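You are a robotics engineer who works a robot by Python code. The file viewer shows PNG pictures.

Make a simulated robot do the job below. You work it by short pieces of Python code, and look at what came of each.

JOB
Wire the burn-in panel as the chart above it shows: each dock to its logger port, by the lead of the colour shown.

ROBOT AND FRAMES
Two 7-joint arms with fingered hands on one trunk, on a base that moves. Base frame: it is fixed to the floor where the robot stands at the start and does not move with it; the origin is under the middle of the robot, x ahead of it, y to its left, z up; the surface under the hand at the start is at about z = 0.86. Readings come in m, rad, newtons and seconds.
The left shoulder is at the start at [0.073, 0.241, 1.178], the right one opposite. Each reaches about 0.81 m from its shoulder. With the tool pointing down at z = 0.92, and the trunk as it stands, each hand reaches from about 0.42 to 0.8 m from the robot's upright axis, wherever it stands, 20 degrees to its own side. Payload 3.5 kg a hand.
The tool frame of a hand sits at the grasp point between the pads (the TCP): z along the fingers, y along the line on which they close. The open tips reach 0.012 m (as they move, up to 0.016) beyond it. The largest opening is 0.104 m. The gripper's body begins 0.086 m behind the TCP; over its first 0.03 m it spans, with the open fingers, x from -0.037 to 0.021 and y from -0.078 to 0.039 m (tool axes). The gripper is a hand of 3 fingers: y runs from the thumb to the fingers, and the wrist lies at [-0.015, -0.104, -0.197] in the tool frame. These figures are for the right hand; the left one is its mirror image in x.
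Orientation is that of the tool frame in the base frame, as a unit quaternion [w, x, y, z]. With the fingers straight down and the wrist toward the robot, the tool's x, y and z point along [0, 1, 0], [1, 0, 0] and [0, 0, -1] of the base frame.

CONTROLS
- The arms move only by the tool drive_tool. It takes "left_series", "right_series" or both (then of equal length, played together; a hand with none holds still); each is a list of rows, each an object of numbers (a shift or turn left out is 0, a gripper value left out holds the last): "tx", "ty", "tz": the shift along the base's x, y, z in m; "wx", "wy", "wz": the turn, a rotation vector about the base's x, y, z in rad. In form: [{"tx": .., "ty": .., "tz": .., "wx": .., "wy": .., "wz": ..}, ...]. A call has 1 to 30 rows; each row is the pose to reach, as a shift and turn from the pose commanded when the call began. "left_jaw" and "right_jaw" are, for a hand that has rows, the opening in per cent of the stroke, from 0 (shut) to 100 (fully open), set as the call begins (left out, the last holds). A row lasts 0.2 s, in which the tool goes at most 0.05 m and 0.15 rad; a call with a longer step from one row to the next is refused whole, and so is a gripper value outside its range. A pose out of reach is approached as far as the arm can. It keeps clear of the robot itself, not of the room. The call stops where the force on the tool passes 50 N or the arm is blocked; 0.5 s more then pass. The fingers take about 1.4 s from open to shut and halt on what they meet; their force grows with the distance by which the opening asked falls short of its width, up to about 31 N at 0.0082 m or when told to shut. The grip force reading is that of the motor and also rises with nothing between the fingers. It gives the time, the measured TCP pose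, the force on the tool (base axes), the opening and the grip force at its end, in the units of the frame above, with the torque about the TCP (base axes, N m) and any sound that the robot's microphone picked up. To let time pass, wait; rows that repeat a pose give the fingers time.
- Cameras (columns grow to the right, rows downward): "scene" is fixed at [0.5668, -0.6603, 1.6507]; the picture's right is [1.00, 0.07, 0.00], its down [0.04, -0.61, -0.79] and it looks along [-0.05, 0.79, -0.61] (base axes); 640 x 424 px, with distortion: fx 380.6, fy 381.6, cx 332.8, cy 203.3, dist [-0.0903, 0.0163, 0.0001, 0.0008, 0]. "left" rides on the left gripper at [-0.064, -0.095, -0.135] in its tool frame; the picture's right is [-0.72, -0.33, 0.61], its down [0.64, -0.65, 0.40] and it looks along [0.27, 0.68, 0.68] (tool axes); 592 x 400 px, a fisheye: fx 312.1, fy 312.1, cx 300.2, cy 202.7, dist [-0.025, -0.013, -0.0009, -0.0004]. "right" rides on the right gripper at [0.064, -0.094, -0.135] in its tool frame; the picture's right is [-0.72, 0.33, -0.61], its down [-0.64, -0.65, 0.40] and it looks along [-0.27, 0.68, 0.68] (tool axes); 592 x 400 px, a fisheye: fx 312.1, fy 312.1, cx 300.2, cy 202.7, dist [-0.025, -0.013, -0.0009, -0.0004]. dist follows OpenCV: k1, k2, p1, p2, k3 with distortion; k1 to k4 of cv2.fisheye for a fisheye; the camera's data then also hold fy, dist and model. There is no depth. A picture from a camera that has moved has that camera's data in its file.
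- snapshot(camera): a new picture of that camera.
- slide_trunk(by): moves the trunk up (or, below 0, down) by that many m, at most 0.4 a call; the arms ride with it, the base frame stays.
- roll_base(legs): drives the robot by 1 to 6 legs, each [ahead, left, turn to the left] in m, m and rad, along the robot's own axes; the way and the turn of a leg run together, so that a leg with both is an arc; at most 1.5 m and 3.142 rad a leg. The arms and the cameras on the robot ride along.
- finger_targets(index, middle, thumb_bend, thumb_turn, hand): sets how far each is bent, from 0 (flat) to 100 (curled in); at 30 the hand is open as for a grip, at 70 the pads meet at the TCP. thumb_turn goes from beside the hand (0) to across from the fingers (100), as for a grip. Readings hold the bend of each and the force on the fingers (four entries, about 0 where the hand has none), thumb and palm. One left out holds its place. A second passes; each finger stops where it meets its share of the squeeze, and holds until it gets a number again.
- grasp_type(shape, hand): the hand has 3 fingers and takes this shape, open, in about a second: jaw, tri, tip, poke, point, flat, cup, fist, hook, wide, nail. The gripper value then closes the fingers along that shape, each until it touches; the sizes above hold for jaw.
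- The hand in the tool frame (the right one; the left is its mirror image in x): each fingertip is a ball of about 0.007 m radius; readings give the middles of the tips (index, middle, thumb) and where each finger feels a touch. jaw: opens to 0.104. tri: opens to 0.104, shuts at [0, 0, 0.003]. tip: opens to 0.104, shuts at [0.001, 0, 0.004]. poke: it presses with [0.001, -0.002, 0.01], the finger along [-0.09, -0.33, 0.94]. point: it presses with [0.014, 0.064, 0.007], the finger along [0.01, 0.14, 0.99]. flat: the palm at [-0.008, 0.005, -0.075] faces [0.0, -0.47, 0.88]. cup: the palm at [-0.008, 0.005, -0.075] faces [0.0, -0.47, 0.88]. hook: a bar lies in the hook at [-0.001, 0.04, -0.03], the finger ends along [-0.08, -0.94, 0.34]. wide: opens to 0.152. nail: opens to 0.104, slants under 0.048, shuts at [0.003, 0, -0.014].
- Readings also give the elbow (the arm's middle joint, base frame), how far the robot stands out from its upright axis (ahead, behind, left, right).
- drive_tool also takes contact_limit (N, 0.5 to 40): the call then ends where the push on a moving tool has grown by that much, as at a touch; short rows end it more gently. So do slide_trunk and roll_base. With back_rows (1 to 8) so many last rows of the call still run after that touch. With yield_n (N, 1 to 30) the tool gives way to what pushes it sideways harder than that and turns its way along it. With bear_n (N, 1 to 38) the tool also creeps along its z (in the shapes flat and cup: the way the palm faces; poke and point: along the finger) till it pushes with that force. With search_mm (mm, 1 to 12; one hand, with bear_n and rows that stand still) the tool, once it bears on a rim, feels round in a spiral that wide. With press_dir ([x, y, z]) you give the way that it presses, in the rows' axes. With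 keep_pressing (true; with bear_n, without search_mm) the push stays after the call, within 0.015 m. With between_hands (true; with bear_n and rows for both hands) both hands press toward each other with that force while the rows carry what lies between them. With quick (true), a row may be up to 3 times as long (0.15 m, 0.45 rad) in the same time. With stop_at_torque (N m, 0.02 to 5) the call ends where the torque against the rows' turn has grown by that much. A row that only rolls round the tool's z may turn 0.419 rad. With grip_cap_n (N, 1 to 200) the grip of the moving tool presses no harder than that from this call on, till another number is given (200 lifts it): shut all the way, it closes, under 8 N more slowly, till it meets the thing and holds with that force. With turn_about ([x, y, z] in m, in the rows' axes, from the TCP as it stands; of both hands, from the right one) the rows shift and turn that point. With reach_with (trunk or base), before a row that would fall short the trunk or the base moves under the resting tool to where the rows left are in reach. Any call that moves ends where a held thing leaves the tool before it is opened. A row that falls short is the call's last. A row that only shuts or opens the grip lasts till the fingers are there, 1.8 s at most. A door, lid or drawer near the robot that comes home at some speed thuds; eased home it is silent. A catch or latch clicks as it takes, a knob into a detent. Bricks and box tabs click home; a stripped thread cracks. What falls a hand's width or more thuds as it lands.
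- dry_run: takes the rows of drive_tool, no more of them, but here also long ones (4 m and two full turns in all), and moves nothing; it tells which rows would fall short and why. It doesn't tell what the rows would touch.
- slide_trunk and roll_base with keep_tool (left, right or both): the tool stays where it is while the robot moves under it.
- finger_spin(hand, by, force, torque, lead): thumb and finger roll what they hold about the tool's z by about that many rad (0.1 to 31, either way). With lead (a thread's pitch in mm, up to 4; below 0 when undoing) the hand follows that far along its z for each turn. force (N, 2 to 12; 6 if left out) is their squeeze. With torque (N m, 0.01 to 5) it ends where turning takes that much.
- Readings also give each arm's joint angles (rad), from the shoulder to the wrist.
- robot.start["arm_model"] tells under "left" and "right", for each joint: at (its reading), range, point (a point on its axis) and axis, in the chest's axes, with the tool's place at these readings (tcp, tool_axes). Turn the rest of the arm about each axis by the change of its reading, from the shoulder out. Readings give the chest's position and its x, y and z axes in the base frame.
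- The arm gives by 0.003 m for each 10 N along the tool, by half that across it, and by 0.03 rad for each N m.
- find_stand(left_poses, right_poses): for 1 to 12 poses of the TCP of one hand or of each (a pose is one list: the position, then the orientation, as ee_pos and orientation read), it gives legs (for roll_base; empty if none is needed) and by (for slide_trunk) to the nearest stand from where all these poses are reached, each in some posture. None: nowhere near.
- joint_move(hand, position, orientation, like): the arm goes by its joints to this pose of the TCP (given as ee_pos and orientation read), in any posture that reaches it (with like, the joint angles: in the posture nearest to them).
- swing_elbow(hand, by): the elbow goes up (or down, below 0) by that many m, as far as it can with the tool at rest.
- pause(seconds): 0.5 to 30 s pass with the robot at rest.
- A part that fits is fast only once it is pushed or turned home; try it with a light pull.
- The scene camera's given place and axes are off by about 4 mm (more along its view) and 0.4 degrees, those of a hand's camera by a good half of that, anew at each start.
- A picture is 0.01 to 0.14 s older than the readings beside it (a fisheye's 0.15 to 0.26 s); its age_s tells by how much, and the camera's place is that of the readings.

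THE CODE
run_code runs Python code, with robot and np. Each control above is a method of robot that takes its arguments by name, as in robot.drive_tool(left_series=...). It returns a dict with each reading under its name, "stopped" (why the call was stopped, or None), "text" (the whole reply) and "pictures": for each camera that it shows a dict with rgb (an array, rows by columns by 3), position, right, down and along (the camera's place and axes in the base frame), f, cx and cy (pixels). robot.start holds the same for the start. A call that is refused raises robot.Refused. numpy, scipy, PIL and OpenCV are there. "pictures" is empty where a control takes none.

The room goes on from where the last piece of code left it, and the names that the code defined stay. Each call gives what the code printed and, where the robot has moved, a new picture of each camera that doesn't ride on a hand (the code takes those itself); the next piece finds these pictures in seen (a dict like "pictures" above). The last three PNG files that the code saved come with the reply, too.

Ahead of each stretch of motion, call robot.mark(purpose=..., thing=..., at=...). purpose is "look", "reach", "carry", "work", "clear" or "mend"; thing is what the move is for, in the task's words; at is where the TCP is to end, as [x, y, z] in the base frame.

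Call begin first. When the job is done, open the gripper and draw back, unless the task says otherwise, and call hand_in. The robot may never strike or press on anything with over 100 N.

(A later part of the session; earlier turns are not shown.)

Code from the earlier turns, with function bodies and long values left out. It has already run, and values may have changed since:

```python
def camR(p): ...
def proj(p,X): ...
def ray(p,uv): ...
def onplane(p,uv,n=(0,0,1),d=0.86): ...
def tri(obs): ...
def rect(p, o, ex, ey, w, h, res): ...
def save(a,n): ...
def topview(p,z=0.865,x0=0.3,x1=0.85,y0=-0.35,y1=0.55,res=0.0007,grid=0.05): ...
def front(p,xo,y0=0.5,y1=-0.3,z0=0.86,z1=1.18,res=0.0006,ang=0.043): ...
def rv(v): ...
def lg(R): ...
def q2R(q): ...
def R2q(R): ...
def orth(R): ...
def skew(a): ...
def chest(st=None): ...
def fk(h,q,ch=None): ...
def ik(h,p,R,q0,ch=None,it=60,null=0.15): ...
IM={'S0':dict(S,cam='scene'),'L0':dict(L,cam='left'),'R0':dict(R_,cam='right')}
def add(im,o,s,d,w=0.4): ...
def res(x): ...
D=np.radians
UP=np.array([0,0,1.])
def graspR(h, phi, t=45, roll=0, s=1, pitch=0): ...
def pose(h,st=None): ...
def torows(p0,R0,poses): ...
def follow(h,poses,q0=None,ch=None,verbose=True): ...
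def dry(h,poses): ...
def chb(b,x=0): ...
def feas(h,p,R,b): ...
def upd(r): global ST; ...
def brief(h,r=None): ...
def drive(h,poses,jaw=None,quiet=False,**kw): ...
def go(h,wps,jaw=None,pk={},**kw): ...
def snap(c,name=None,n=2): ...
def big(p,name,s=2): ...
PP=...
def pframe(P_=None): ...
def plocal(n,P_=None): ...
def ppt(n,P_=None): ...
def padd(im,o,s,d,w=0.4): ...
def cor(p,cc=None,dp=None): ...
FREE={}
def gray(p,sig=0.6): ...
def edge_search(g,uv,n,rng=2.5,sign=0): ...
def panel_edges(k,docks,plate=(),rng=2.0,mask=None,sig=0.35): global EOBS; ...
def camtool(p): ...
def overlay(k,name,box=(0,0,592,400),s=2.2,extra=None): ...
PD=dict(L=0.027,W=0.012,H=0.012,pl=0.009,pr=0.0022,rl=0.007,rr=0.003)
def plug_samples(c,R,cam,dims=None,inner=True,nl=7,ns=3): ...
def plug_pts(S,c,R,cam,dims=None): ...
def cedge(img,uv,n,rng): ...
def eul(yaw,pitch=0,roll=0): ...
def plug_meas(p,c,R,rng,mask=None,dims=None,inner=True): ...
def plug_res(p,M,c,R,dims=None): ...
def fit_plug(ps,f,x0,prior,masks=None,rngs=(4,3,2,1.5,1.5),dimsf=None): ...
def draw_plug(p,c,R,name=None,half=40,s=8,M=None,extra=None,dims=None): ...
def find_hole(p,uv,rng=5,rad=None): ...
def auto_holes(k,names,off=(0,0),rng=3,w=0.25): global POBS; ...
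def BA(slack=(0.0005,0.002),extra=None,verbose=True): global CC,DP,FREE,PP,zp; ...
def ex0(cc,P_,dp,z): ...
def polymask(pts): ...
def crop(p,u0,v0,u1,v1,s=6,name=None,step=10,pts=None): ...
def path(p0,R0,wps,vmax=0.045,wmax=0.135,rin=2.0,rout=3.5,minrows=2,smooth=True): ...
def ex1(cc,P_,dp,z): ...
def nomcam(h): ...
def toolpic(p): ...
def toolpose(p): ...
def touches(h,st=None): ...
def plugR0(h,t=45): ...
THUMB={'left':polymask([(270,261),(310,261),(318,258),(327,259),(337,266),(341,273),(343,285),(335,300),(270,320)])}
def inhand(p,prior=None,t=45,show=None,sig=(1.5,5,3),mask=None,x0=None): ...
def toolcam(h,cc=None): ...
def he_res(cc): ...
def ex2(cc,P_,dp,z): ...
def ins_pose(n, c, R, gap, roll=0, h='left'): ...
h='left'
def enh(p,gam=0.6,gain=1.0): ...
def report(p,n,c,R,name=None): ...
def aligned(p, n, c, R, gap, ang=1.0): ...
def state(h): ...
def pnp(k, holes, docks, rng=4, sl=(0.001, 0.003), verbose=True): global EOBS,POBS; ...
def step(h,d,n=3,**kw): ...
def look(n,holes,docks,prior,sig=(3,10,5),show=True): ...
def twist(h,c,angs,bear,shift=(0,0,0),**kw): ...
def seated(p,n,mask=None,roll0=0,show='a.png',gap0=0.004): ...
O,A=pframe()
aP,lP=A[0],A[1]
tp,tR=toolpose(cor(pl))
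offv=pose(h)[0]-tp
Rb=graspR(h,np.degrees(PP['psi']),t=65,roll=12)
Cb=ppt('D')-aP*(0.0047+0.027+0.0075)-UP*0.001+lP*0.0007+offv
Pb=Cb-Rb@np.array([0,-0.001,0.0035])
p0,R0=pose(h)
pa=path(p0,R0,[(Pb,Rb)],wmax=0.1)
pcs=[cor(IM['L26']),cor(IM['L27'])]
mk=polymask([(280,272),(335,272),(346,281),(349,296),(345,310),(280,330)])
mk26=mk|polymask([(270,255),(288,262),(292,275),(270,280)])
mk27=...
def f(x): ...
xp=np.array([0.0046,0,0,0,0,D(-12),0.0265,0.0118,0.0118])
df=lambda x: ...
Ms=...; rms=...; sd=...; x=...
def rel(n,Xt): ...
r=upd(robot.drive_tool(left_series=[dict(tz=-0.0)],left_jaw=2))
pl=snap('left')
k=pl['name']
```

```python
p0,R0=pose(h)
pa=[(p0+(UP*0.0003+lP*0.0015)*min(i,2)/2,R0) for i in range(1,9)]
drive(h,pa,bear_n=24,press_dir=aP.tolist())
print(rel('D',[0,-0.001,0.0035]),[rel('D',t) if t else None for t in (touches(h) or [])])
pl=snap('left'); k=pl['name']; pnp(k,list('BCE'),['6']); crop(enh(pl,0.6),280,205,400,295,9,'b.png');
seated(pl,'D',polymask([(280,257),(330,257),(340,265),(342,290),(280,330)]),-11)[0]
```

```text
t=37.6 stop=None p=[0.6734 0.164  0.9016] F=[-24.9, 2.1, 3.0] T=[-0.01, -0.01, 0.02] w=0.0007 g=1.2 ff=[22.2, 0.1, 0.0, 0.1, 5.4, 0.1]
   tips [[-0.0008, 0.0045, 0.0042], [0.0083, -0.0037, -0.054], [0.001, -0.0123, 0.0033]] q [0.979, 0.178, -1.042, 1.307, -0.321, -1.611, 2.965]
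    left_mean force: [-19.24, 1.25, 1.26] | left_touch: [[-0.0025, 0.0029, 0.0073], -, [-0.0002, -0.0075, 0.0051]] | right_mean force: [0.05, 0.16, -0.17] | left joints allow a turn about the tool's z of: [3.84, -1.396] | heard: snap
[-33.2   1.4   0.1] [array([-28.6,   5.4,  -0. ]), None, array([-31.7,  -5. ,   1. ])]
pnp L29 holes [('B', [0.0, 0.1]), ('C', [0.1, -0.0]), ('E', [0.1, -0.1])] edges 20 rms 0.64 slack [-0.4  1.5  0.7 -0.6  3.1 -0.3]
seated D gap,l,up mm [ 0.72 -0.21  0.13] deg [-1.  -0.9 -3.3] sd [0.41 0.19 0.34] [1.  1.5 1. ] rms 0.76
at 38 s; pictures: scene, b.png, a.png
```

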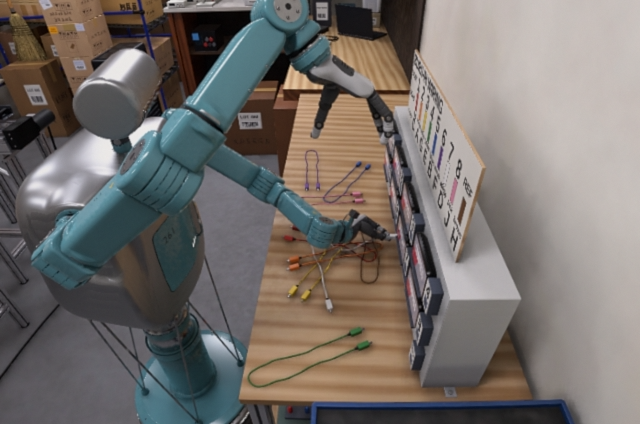

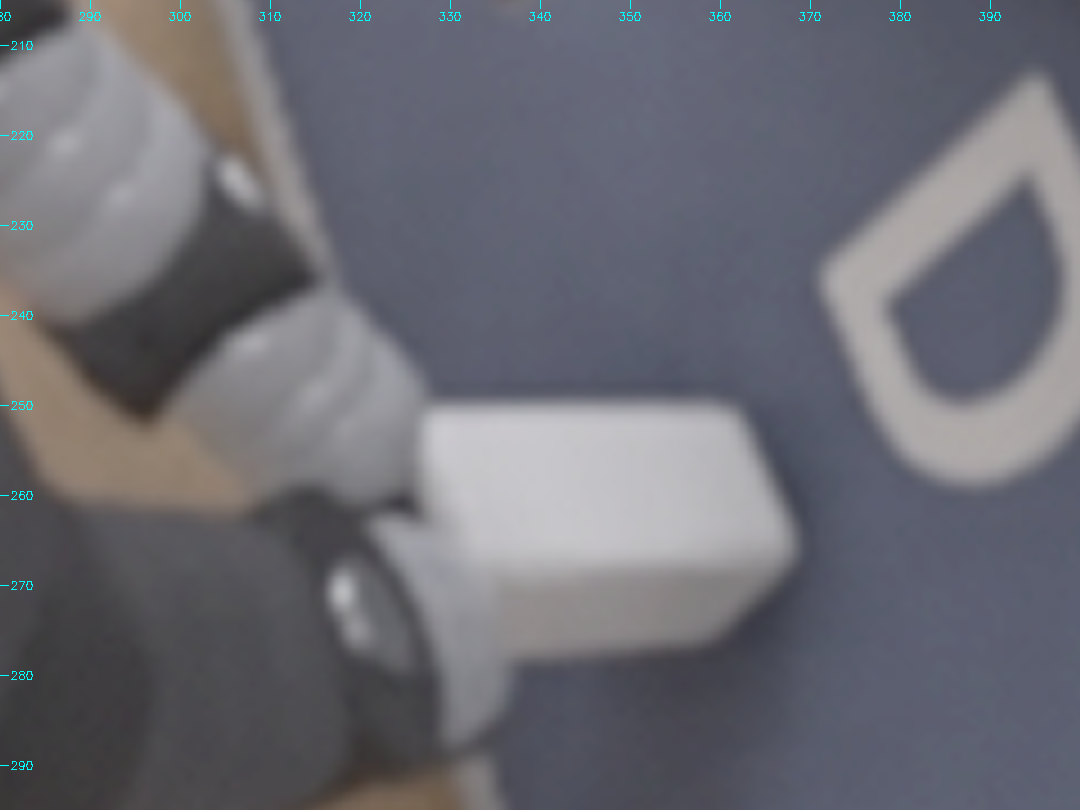

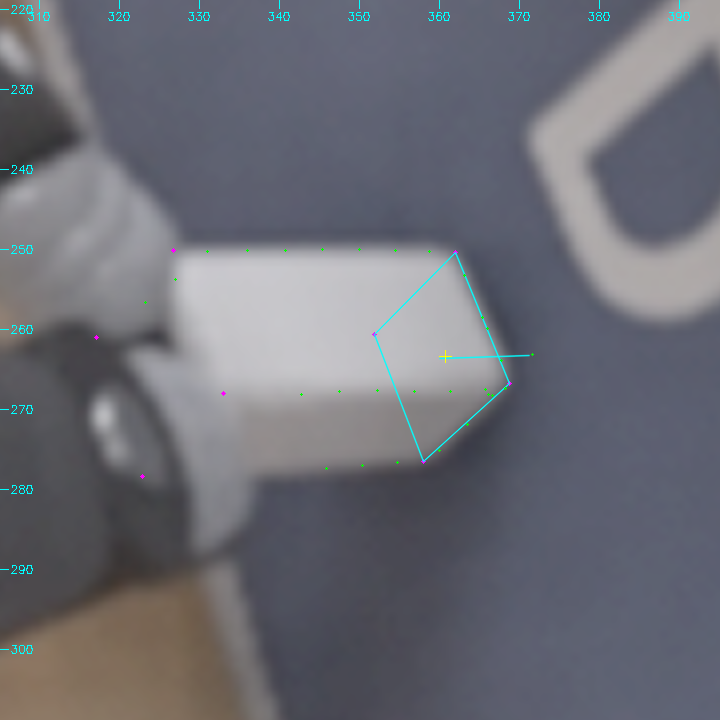

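```python
for n in ['or1','or2','rd1','rd2','ye1','ye2','br1','br2']:
    a,b=FREE[n+'r'],FREE[n+'t']; print(n,(a*0.55+b*0.45).round(4),round(np.degrees(np.arctan2(*(b-a)[1::-1])),1))
pr=snap('right'); ps=snap('scene')
save(topview(cor(pr),z=0.867,x0=0.3,x1=0.75,y0=-0.25,y1=0.4,res=0.0006),'a.png'); save(topview(cor(ps),z=0.867,x0=0.3,x1=0.75,y0=-0.25,y1=0.4,res=0.0006),'b.png')
def gpose(h,xy,phi,t=45,lat=0.0,z=0.8722):
    R=graspR(h,phi,t); l=np.array([-np.sin(D(phi)),np.cos(D(phi)),0])
    G=np.r_[xy[:2],0]-R@np.array([0,-0.001,0.003])+lat*l; G[2]=z
    return G,R
G,Rg=gpose(h,(0.394,0.075),204); Hv=G-0.05*Rg[:,2]
p0,R0=pose(h)
pa=path(p0,R0,[(p0-aP*0.014,R0),(p0-aP*0.05+UP*0.05,graspR(h,0,55)),(np.array([0.54,0.14,0.97]),graspR(h,-75)),(Hv+[0.01,0.005,0.025],graspR(h,-145)),(Hv,Rg)]); print(len(pa)); follow(h,pa); dry(h,pa+[(G,Rg)]);
```

```text
or1 [0.3937 0.0764 0.8669] -155.9
or2 [0.402  0.0459 0.8671] -156.8
rd1 [0.3898 0.2156 0.8669] 163.6
rd2 [0.37   0.1705 0.8674] 165.3
ye1 [ 0.4207 -0.0403  0.867 ] -113.8
ye2 [ 0.4557 -0.0566  0.8666] -108.7
br1 [0.613  0.2661 0.8671] 95.2
br2 [0.5748 0.2677 0.8667] 102.0
27
  max err 0.0000 min margin 0.24 end q [ 1.01  0.58 -0.9   1.43  1.9  -1.41 -0.28] elbow [0.282 0.387 1.02 ]
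every row is in reach
left fingertips at the last pose, as now bent (base frame): [[0.406, 0.068, 0.869], [0.446, 0.096, 0.902], [0.401, 0.085, 0.868]]
at 38 s; pictures: scene, a.png, b.png
```

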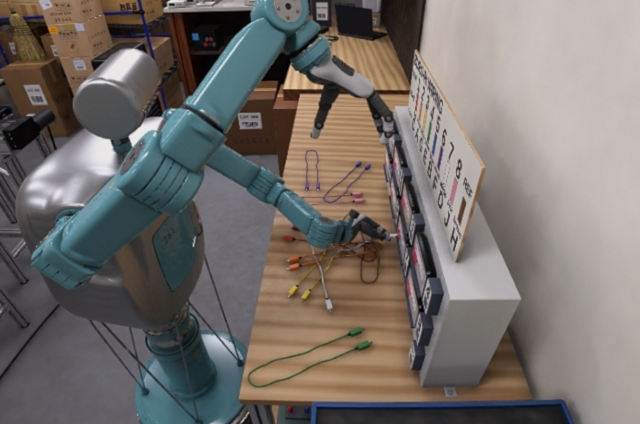

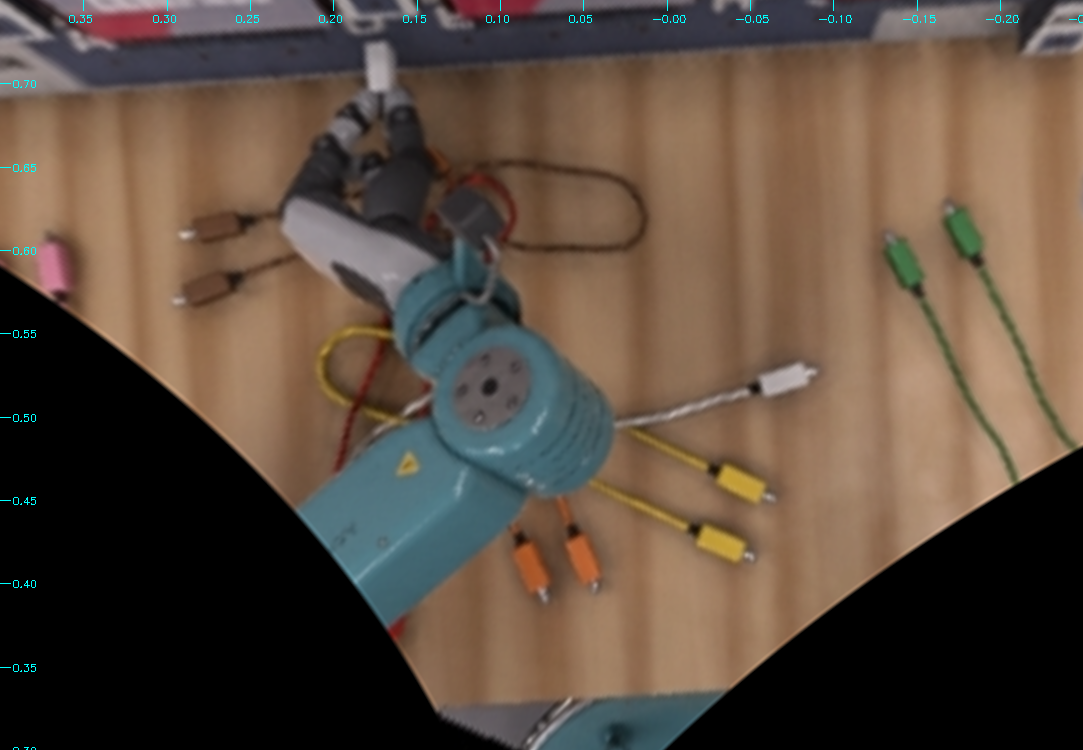

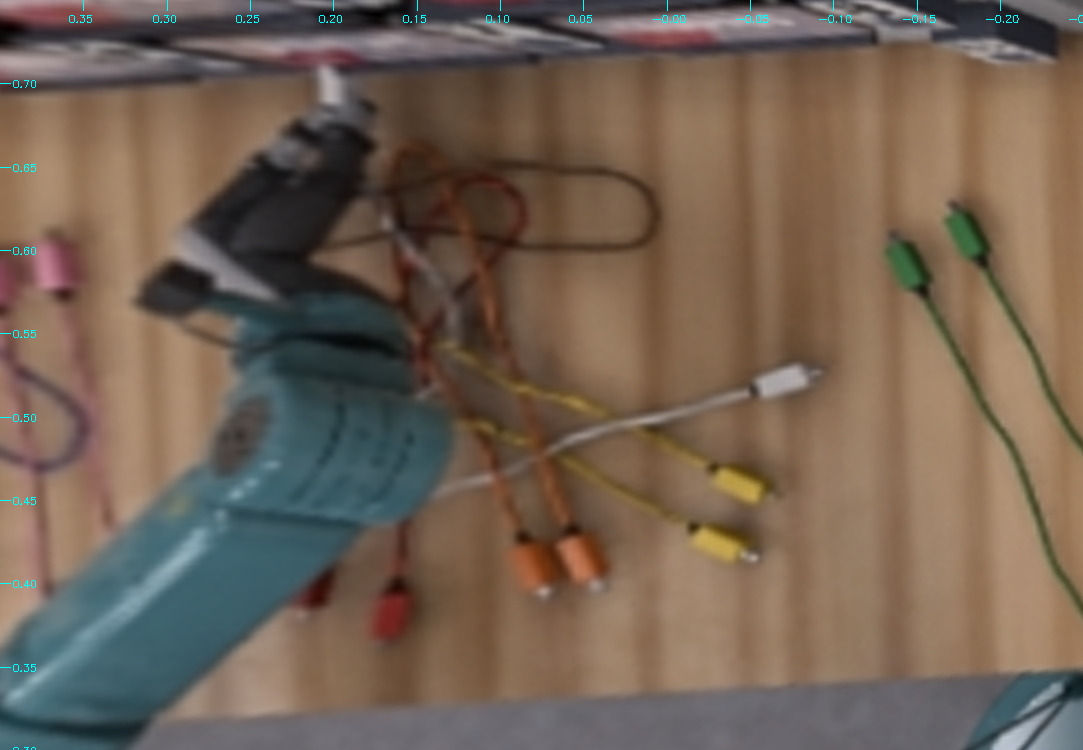

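```python
p0,R0=pose(h)
robot.mark(purpose='clear',thing='white plug in port D',at=(p0-aP*0.016+UP*0.004).tolist())
drive(h,[(p0-aP*0.006,R0),(p0-aP*0.012,R0),(p0-aP*0.016+UP*0.004,R0)],jaw=22)
G,Rg=gpose(h,(0.409,0.080),-160); Hv=G-0.05*Rg[:,2]
robot.mark(purpose='reach',thing='orange lead, first plug',at=G.tolist())
p0,R0=pose(h)
pa=path(p0,R0,[(p0-aP*0.035+UP*0.045,graspR(h,0,55)),(np.array([0.55,0.14,0.965]),graspR(h,-75)),(Hv+[0.01,0.005,0.02],graspR(h,-145)),(Hv,Rg)])
drive(h,pa)
pl=snap('left'); pr=snap('right'); big(pl,'a.png'); crop(pr,0,130,220,400,4.5,'b.png',step=20);
```

```text
t=38.8 stop=None p=[0.6678 0.1626 0.9041] F=[0.6, 0.3, -0.3] T=[-0.02, -0.02, -0.02] w=0.0234 g=0.1 ff=[0.0, 0.0, 0.0, 0.0, 0.0, 0.1]
   tips [[-0.0008, 0.0184, 0.0048], [0.0087, -0.0036, -0.0489], [-0.0001, -0.0205, 0.0033]] q [0.962, 0.192, -1.038, 1.361, -0.333, -1.637, 2.957]
    left joints allow a turn about the tool's z of: [6.283, -1.396]
t=44.4 stop=None p=[0.4441 0.0916 0.9072] F=[0.6, 0.1, -0.2] T=[0.01, 0.01, 0.01] w=0.0234 g=0.1 ff=[0.1, 0.0, 0.0, 0.0, 0.1, 0.0]
   tips [[-0.0008, 0.0184, 0.0048], [0.0087, -0.0036, -0.0489], [-0.0001, -0.0205, 0.0033]] q [1.141, 0.557, -1.061, 1.292, 2.021, -1.421, -0.41]
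    left joints allow a turn about the tool's z of: [0.873, -2.967]
at 44 s; pictures: scene, a.png, b.png
```

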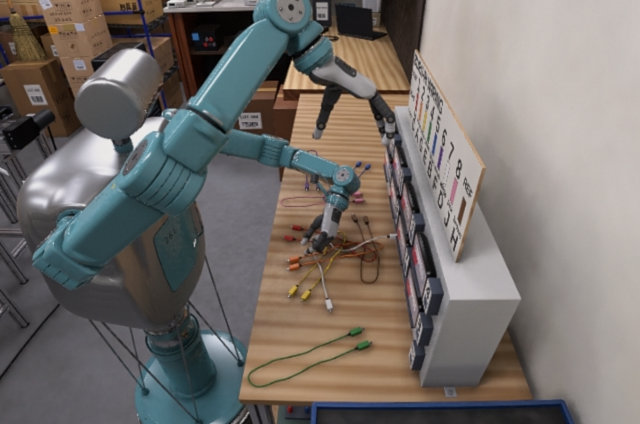

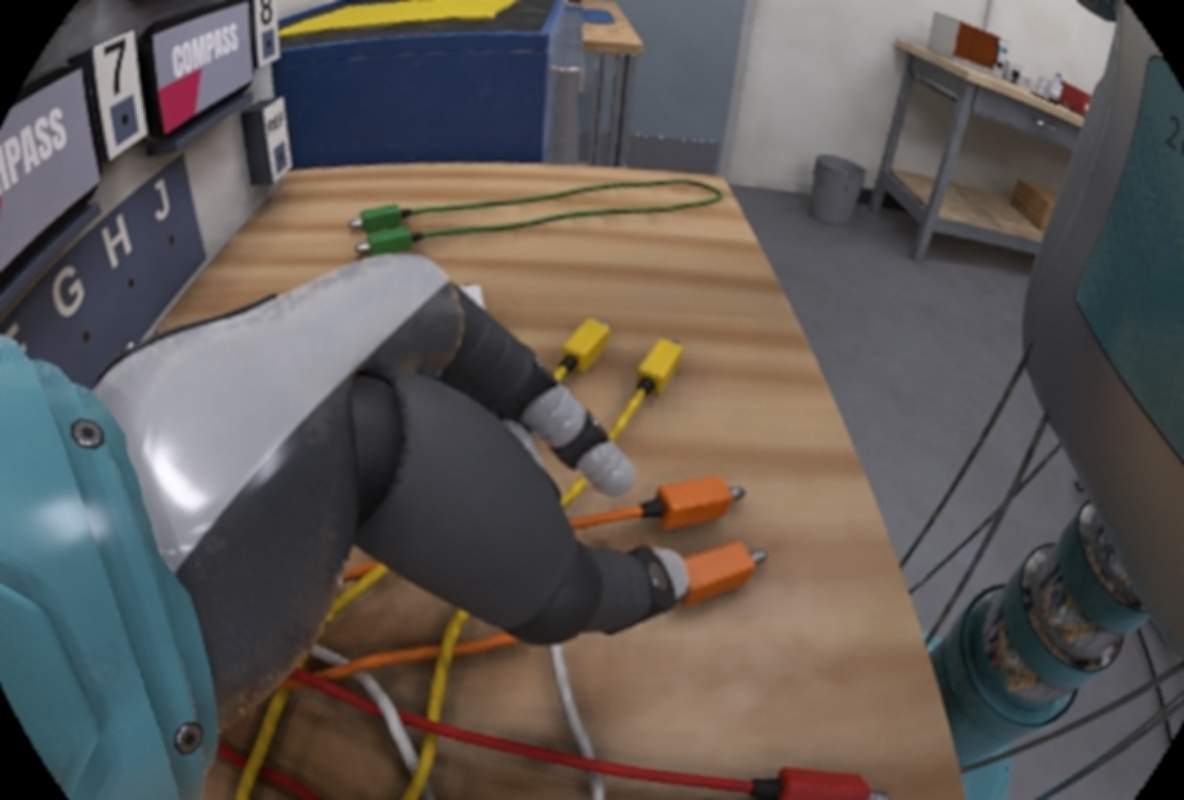

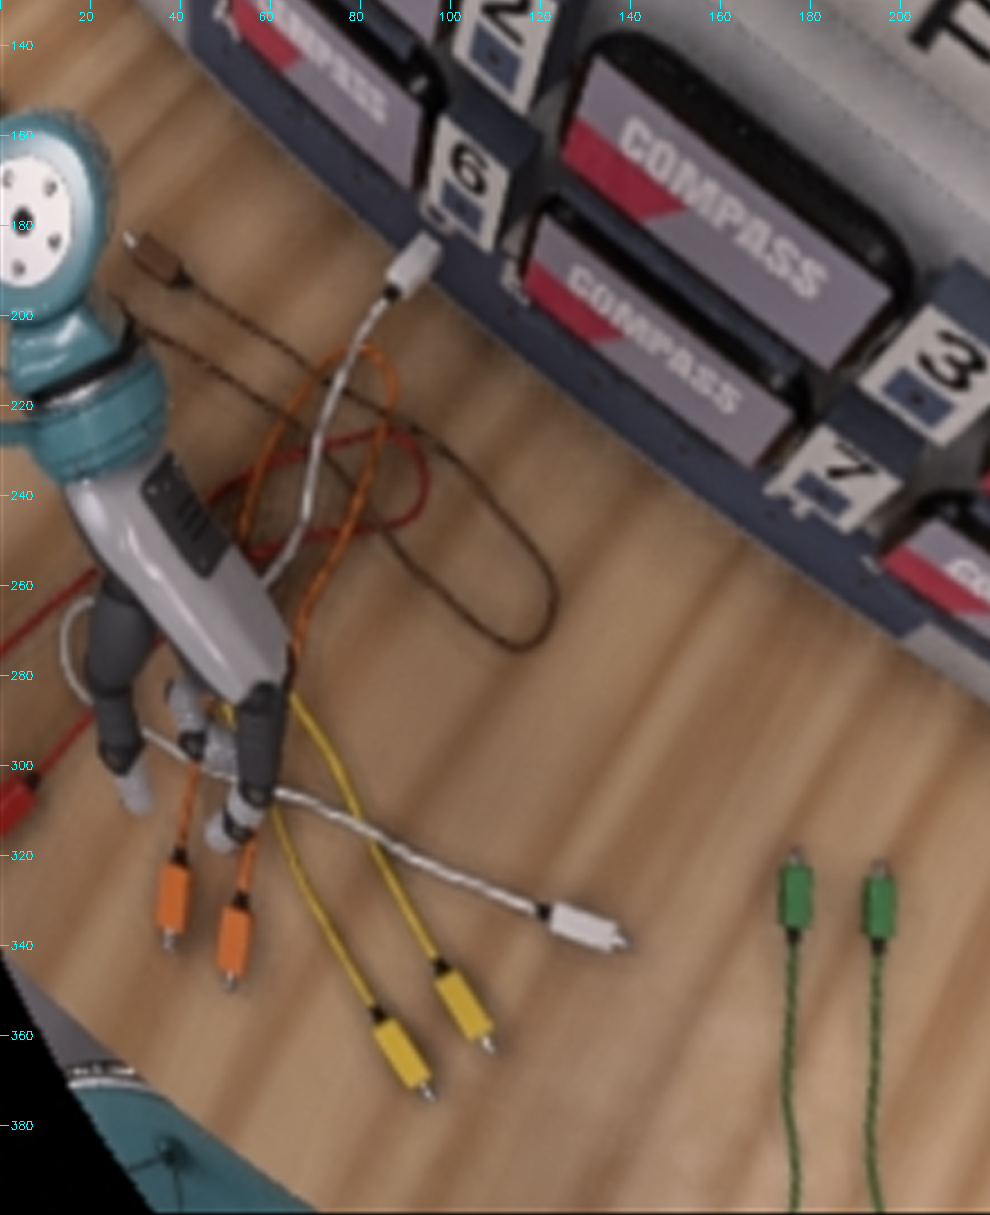

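```python
HOV={'left':polymask([(0,165),(190,122),(226,135),(275,178),(305,212),(320,232),(316,248),(300,252),(280,250),(292,270),(325,270),(338,272),(347,283),(347,298),(335,310),(300,322),(270,326),(180,280),(110,370),(110,400),(0,400)])}
def table_plug(p,xy,phi,mask=None,show=None,free=True):
    pc=cor(p); h=p['cam']; m=HOV.get(h) if mask is None else mask
    def f(x):
        R=eul(x[2],x[4],x[3]); zc=0.861+0.006*(abs(np.cos(x[3]))+abs(np.sin(x[3])))+abs(np.sin(x[4]))*0.013
        return np.r_[x[:2],zc]+R[:,0]*PD['L']/2,R
    x0=np.r_[xy[:2],D(phi),0,0]
    x,sd,rms,Ms=fit_plug([pc],f,x0,lambda x:(x-x0)/np.array([.01,.01,.2,0.1,0.02]),masks=[m],rngs=(7,5,4,3,2,1.5,1.5))
    print('plug centre',x[:2].round(4),'phi,roll,pitch',np.degrees(x[2:]).round(1),'rms %.2f n %d'%(rms,len(Ms[0])))
    return x,draw_plug(pc,*f(x),show,half=35,s=8,M=Ms[0])
def guess(p,uv_rear,uv_front,s=1):
    pc=cor(p); a,b=onplane(pc,np.array([uv_rear,uv_front])/s,d=0.867); d=b-a
    return ((a+b)/2)[:2],np.degrees(np.arctan2(d[1],d[0]))
k=pl['name']; print(guess(pl,(682,583),(748,561),2)); pnp(k,list('GHJ')+['7'],['7','8']); print(guess(pl,(682,583),(748,561),2))
x1,a=table_plug(pl,*guess(pl,(682,583),(748,561),2)); x2,b=table_plug(pl,*guess(pl,(660,508),(727,496),2))
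save(np.hstack([a,b]),'a.png'); print(toolpose(cor(pl))[0]-pose(h)[0])
```

```text
(array([0.4078, 0.0805]), np.float64(-158.54582428730046))
pnp L32 holes [('G', [0.1, 0.1]), ('H', [0.1, 0.2]), ('J', [0.1, 0.2]), ('7', [-0.2, 0.1])] edges 35 rms 0.95 slack [-1.7  1.7 -2.4  0.2 -7.7 -8.5]
(array([0.4105, 0.0829]), np.float64(-157.87084675359708))
plug centre [0.4126 0.0835] phi,roll,pitch [-156.9    2.5    0.4] rms 0.97 n 29
plug centre [0.4177 0.0515] phi,roll,pitch [-161.5    2.8    1.1] rms 0.99 n 43
[0.0022 0.0007 0.0007]
at 44 s; pictures: a.png
```

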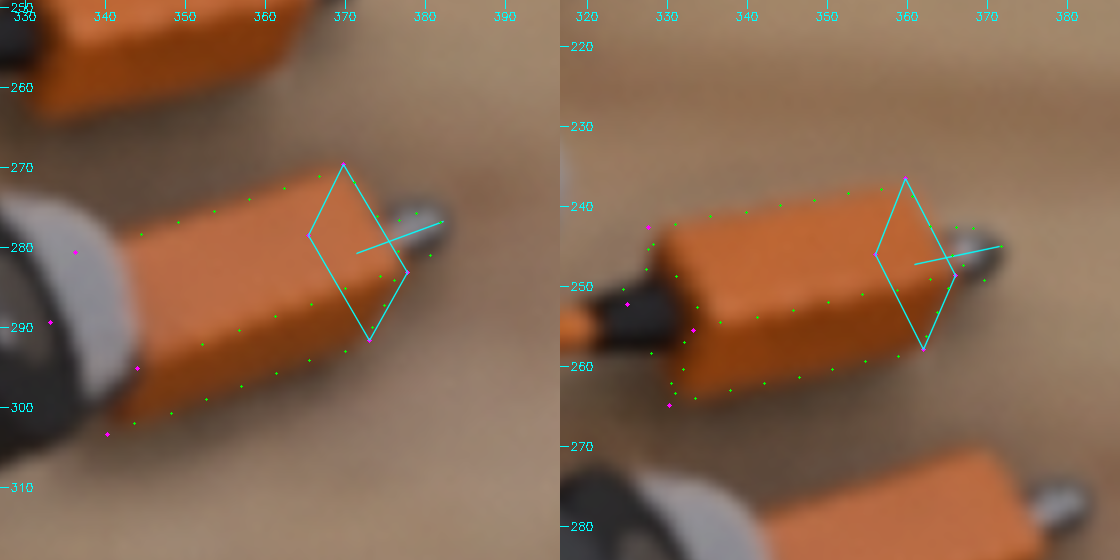

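```python
def pick(h,xy,phi,lat=0.0,t=45,z=0.8722):
    G,Rg=gpose(h,xy,phi,t,lat,z); p0,R0=pose(h)
    pa=path(p0,R0,[(G+[0,0,0.007]-0.004*Rg[:,2]*[1,1,0],Rg)],vmax=0.005,wmax=0.04,rin=0,rout=0)+[(G+[0,0,0.003],Rg),(G+[0,0,0.001],Rg),(G-[0,0,0.0005],Rg),(G-[0,0,0.0015],Rg)]
    drive(h,pa,contact_limit=2.5)
    dz=pose(h)[0][2]-z; print('dz',round(dz,4),'dxy',(pose(h)[0]-G)[:2])
    return dz
def close(h):
    r=upd(robot.drive_tool(**{h+'_series':[dict(tz=0.0)],h+'_jaw':0})); brief(h)
dz=pick(h,(0.4115,0.0825),-157.3,lat=-0.0015)
if dz<0.0018: close(h)
pl=snap('left'); crop(pl,240,180,420,360,5,'a.png')
if dz<0.0018: c,R,xh,b=inhand(pl,show='b.png')
```

```text
t=47.3 stop=None p=[0.4132 0.0849 0.8721] F=[1.1, 0.1, 0.3] T=[0.03, -0.01, -0.01] w=0.0232 g=0.1 ff=[0.1, 0.0, 0.0, 0.1, 1.2, 0.1]
   tips [[-0.0003, 0.0171, 0.0035], [0.0087, -0.0036, -0.0489], [-0.0001, -0.0205, 0.0033]] q [1.021, 0.618, -1.066, 1.44, 1.97, -1.29, -0.374]
    left_touch: [-, -, [0.0061, -0.0219, 0.012]] | left joints allow a turn about the tool's z of: [1.047, -3.142]
dz -0.0001 dxy [-0.0001  0.0011]
t=48.8 stop=None p=[0.4137 0.0843 0.871 ] F=[-0.2, 0.1, -0.4] T=[-0.02, 0.0, 0.01] w=0.0082 g=13.6 ff=[13.2, 0.0, 0.1, 0.0, 13.3, 0.0]
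   tips [[-0.0005, 0.0101, 0.0038], [0.0092, -0.0038, -0.0535], [-0.0013, -0.0117, 0.0027]] q [1.021, 0.618, -1.068, 1.44, 1.969, -1.288, -0.374]
    left_mean force: [-0.04, 0.33, 0.89] | left_touch: [[-0.0014, 0.0062, 0.0047], -, [-0.0017, -0.0066, 0.0024]] | right_mean force: [-0.28, 0.03, 0.17] | left joints allow a turn about the tool's z of: [1.047, -3.142]
in hand: mm [12.88 -0.   -3.67] deg [-0.3  4.3 -0.7] sd [0.21 0.2  0.29] [1.  1.4 1.6] rms 0.94 n 22 tip [-0.0134 -0.0004  0.0229]
at 49 s; pictures: scene, a.png, b.png
```

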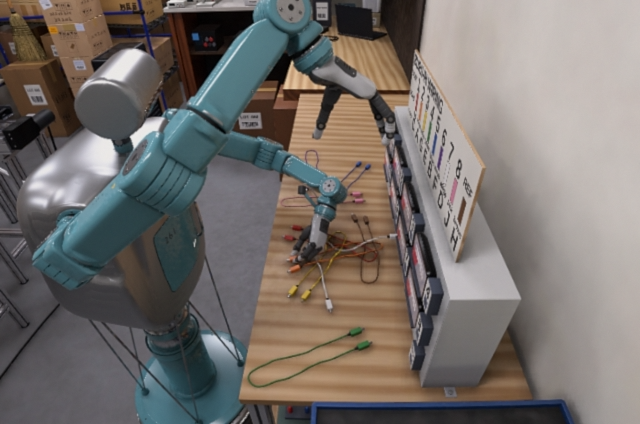

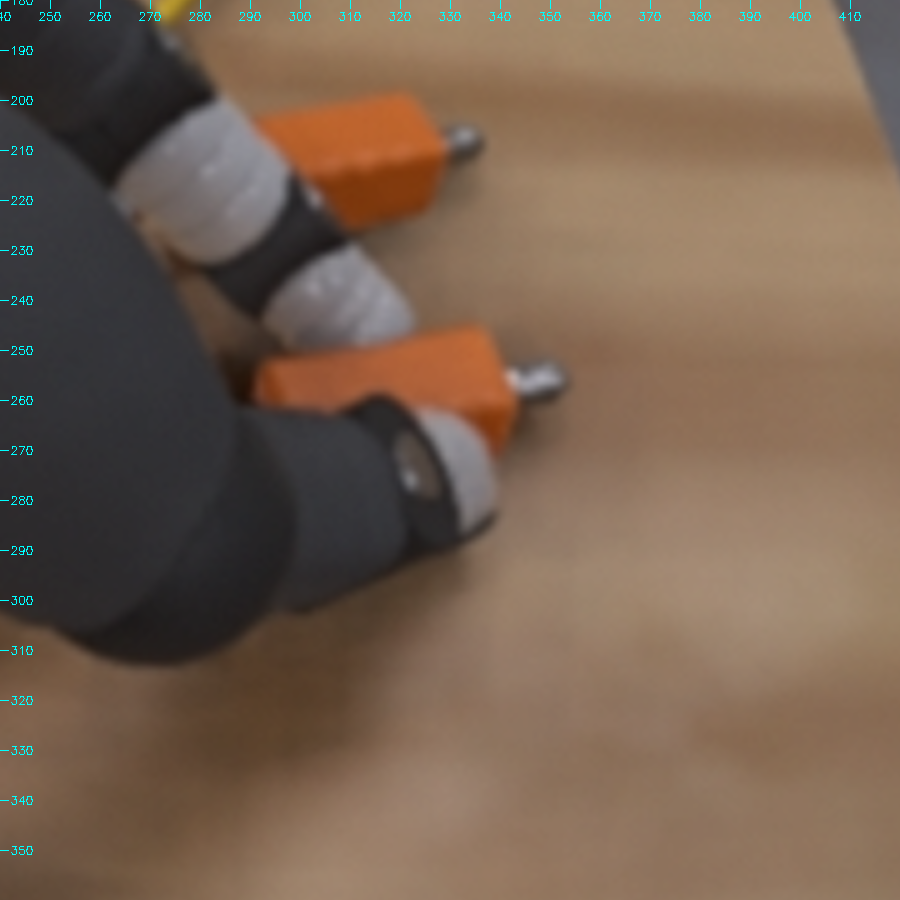

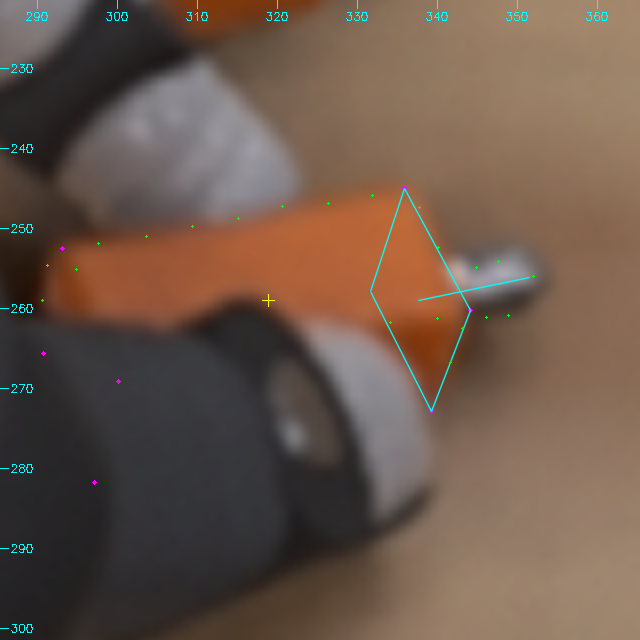

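```python
def padmid(p):
    h=p['cam']; st=p['st']; tc=touches(h,st); tp=np.array(st[h+'_fingertips']); m=(tp[0]+tp[2])/2
    if tc and tc[0] and tc[2]: m=0.55*m+0.45*(np.array(tc[0])+np.array(tc[2]))/2
    return m
def inhand(p,prev=None,t=45,show=None,mask=None,table=False,sig=(0.002,0.0003,0.0008,1.5,5,2)):
    h=p['cam']; q=toolpic(p); R0=plugR0(h,t); mid=padmid(p); pw,Rw=pose(h,p['st'])
    def f(x):
        R=R0@eul(*x[3:6]); return mid+R@x[:3],R
    if table:
        xp=np.r_[0.0135,0,-0.002,0,0,0]; sg=np.r_[0.004,0.0005,0.002,D(4),D(5),D(3)]
        def pr(x):
            c,R=f(x); Rr=Rw@R; return np.r_[(x-xp)/sg,Rr[2,0]/D(0.8),Rr[2,1]/D(2),((pw+Rw@(c-R[:,0]*0.013))[2]-0.867)/0.0006]
    else:
        xp=np.array(prev,float); sg=np.r_[sig[:3],D(np.array(sig[3:]))]; pr=lambda x:(x-xp)/sg
    x,sd,rms,Ms=fit_plug([q],f,xp,pr,masks=[THUMB[h] if mask is None else mask],rngs=(6,4,3,2,1.5,1.5))
    c,R=f(x); print('in hand: mm',np.round(x[:3]*1e3,2),'deg',np.round(np.degrees(x[3:]),1),'sd',np.round(sd[:3]*1e3,2),np.round(np.degrees(sd[3:]),1),'rms %.2f n %d'%(rms,len(Ms[0])),'tip(a,l,up)',np.round(1e3*R0.T@(c+R[:,0]*PD['pl']),1))
    im=draw_plug(q,c,R,show,half=40,s=8,M=Ms[0],extra=[mid])
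    return c,R,x,im
cw,Rw_,xw5,a=inhand(IM['L5'],table=True); inhand(IM['L6'],xw5)
c,R,xh,b=inhand(pl,table=True); save(np.hstack([a,b]),'a.png')
def ins_pose(n,c,R,gap,h,droop=-2.0,t=45):
    # tool pose that puts the pin's end `gap` before socket n, plug square to the plate
    O,A=pframe(); R=R@eul(0,D(droop),0); Rt=A.T@R.T
    return ppt(n)-A[0]*gap-Rt@(c+R[:,0]*PD['pl']),Rt
Pi,Ri=ins_pose('A',c,R,0.012,h); p0,R0=pose(h)
pa=path(p0,R0,[(p0+[0,0,0.03],R0),(np.array([0.47,0.13,0.95]),graspR(h,-110)),(np.array([0.58,0.25,0.94]),graspR(h,-35)),(Pi-0.022*aP+[0,0,0.006],Ri),(Pi,Ri)],vmax=0.03); print(len(pa)); follow(h,pa); dry(h,pa+[ins_pose('A',c,R,-0.012,h)]);
```

```text
in hand: mm [13.88 -0.11 -2.38] deg [-3.2 -0.2  0.1] sd [0.2  0.3  0.41] [0.8 0.7 1.3] rms 1.00 n 21 tip(a,l,up) [26.2 -2.6 -4.5]
in hand: mm [13.03 -0.06 -2.13] deg [-1.1 -5.7 -1.4] sd [0.15 0.25 0.35] [1.  1.4 1.3] rms 0.80 n 21 tip(a,l,up) [26.5 -2.3 -0.6]
in hand: mm [12.52 -0.38 -2.55] deg [-3.2  0.1 -0.5] sd [0.22 0.32 0.42] [0.7 0.7 1.3] rms 0.79 n 20 tip(a,l,up) [25.2 -2.2 -4.1]
27
  max err 0.0000 min margin 0.35 end q [ 0.75 -0.04 -0.12  1.39 -0.78 -1.47  1.94] elbow [0.267 0.224 0.947]
every row is in reach
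left fingertips at the last pose, as now bent (base frame): [[0.69, 0.322, 0.902], [0.644, 0.302, 0.939], [0.691, 0.3, 0.903]]
at 49 s; pictures: scene, a.png
```

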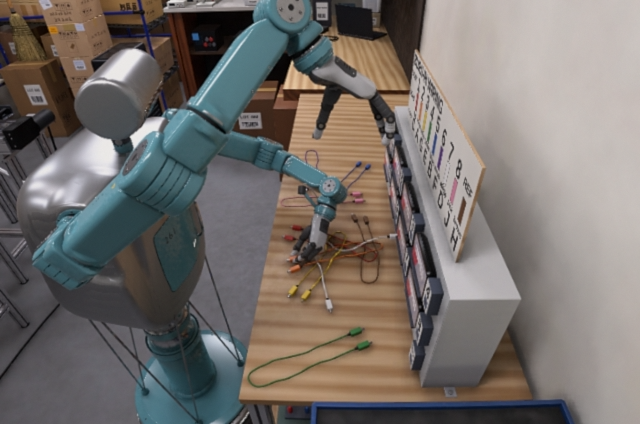

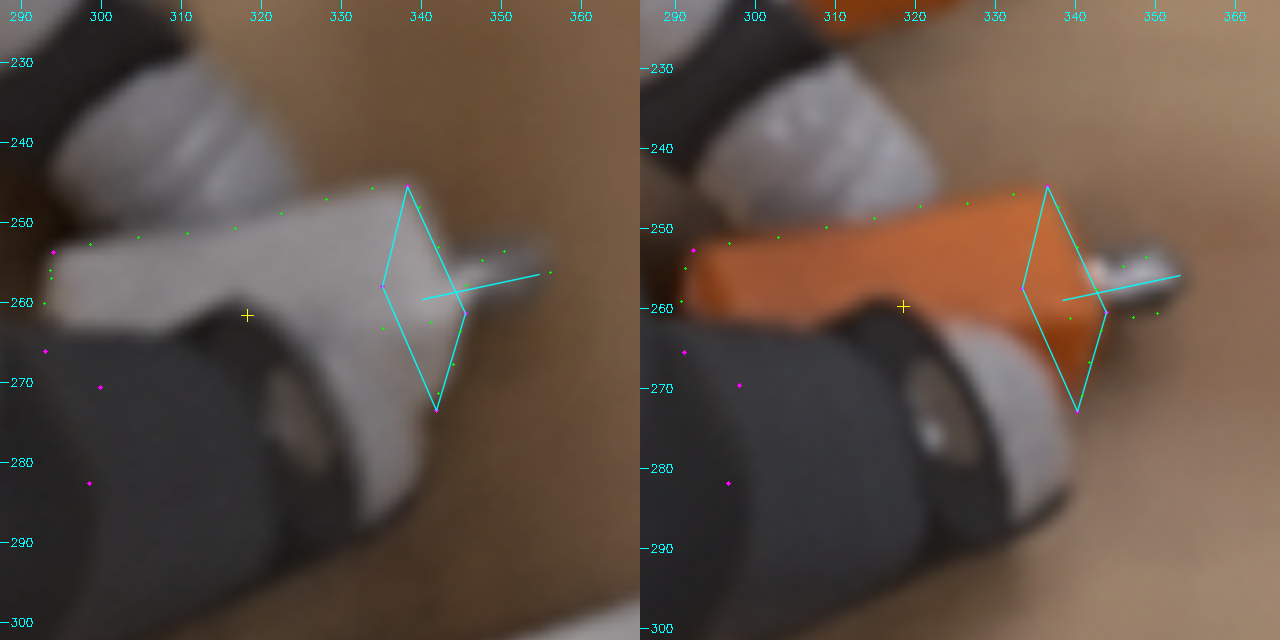

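```python
robot.mark(purpose='carry',thing='orange plug to logger port A',at=Pi.tolist())
drive(h,pa)
pl=snap('left'); pr=snap('right'); k=pl['name']
pnp(k,list('ABC')+['5'],['5'])
c,R,xi,b=inhand(pl,xh); e,a,tp,tR=report(pl,'A',c,R,'b.png'); overlay(k,'a.png'); crop(pr,0,100,220,400,4,'c.png',step=20);
```

```text
t=55.0 stop=None p=[0.6618 0.3102 0.9058] F=[0.4, 0.2, -0.1] T=[-0.06, 0.0, -0.01] w=0.0099 g=13.9 ff=[13.4, 0.0, 0.0, 0.0, 13.5, 0.1]
   tips [[-0.0005, 0.0101, 0.0038], [0.0077, -0.0027, -0.0581], [-0.0013, -0.0117, 0.0027]] q [1.007, 0.429, -0.873, 1.401, -0.089, -1.716, 2.454]
    left_touch: [[-0.0003, 0.0058, 0.0027], -, [-0.0017, -0.0068, 0.0032]] | left joints allow a turn about the tool's z of: [6.283, -2.793]
pnp L35 holes [('A', [-0.0, -0.3]), ('B', [0.0, 0.2]), ('5', [0.9, 0.3])] edges 17 rms 0.53 slack [ 0.  -0.4 -0.   1.5  1.2 -0.2]
in hand: mm [12.72 -0.38 -2.77] deg [-1.4 -4.1 -1.1] sd [0.17 0.26 0.36] [0.9 1.3 1.5] rms 0.83 n 22 tip(a,l,up) [25.2 -1.7 -2.7]
tip - socket (a,l,up) mm [-12.57   0.04   2.14] yaw,elev deg [1.5 2.2] | vision tool - reading mm [ 0.6 -0.  -0.4]
at 55 s; pictures: scene, b.png, a.png, c.png
```

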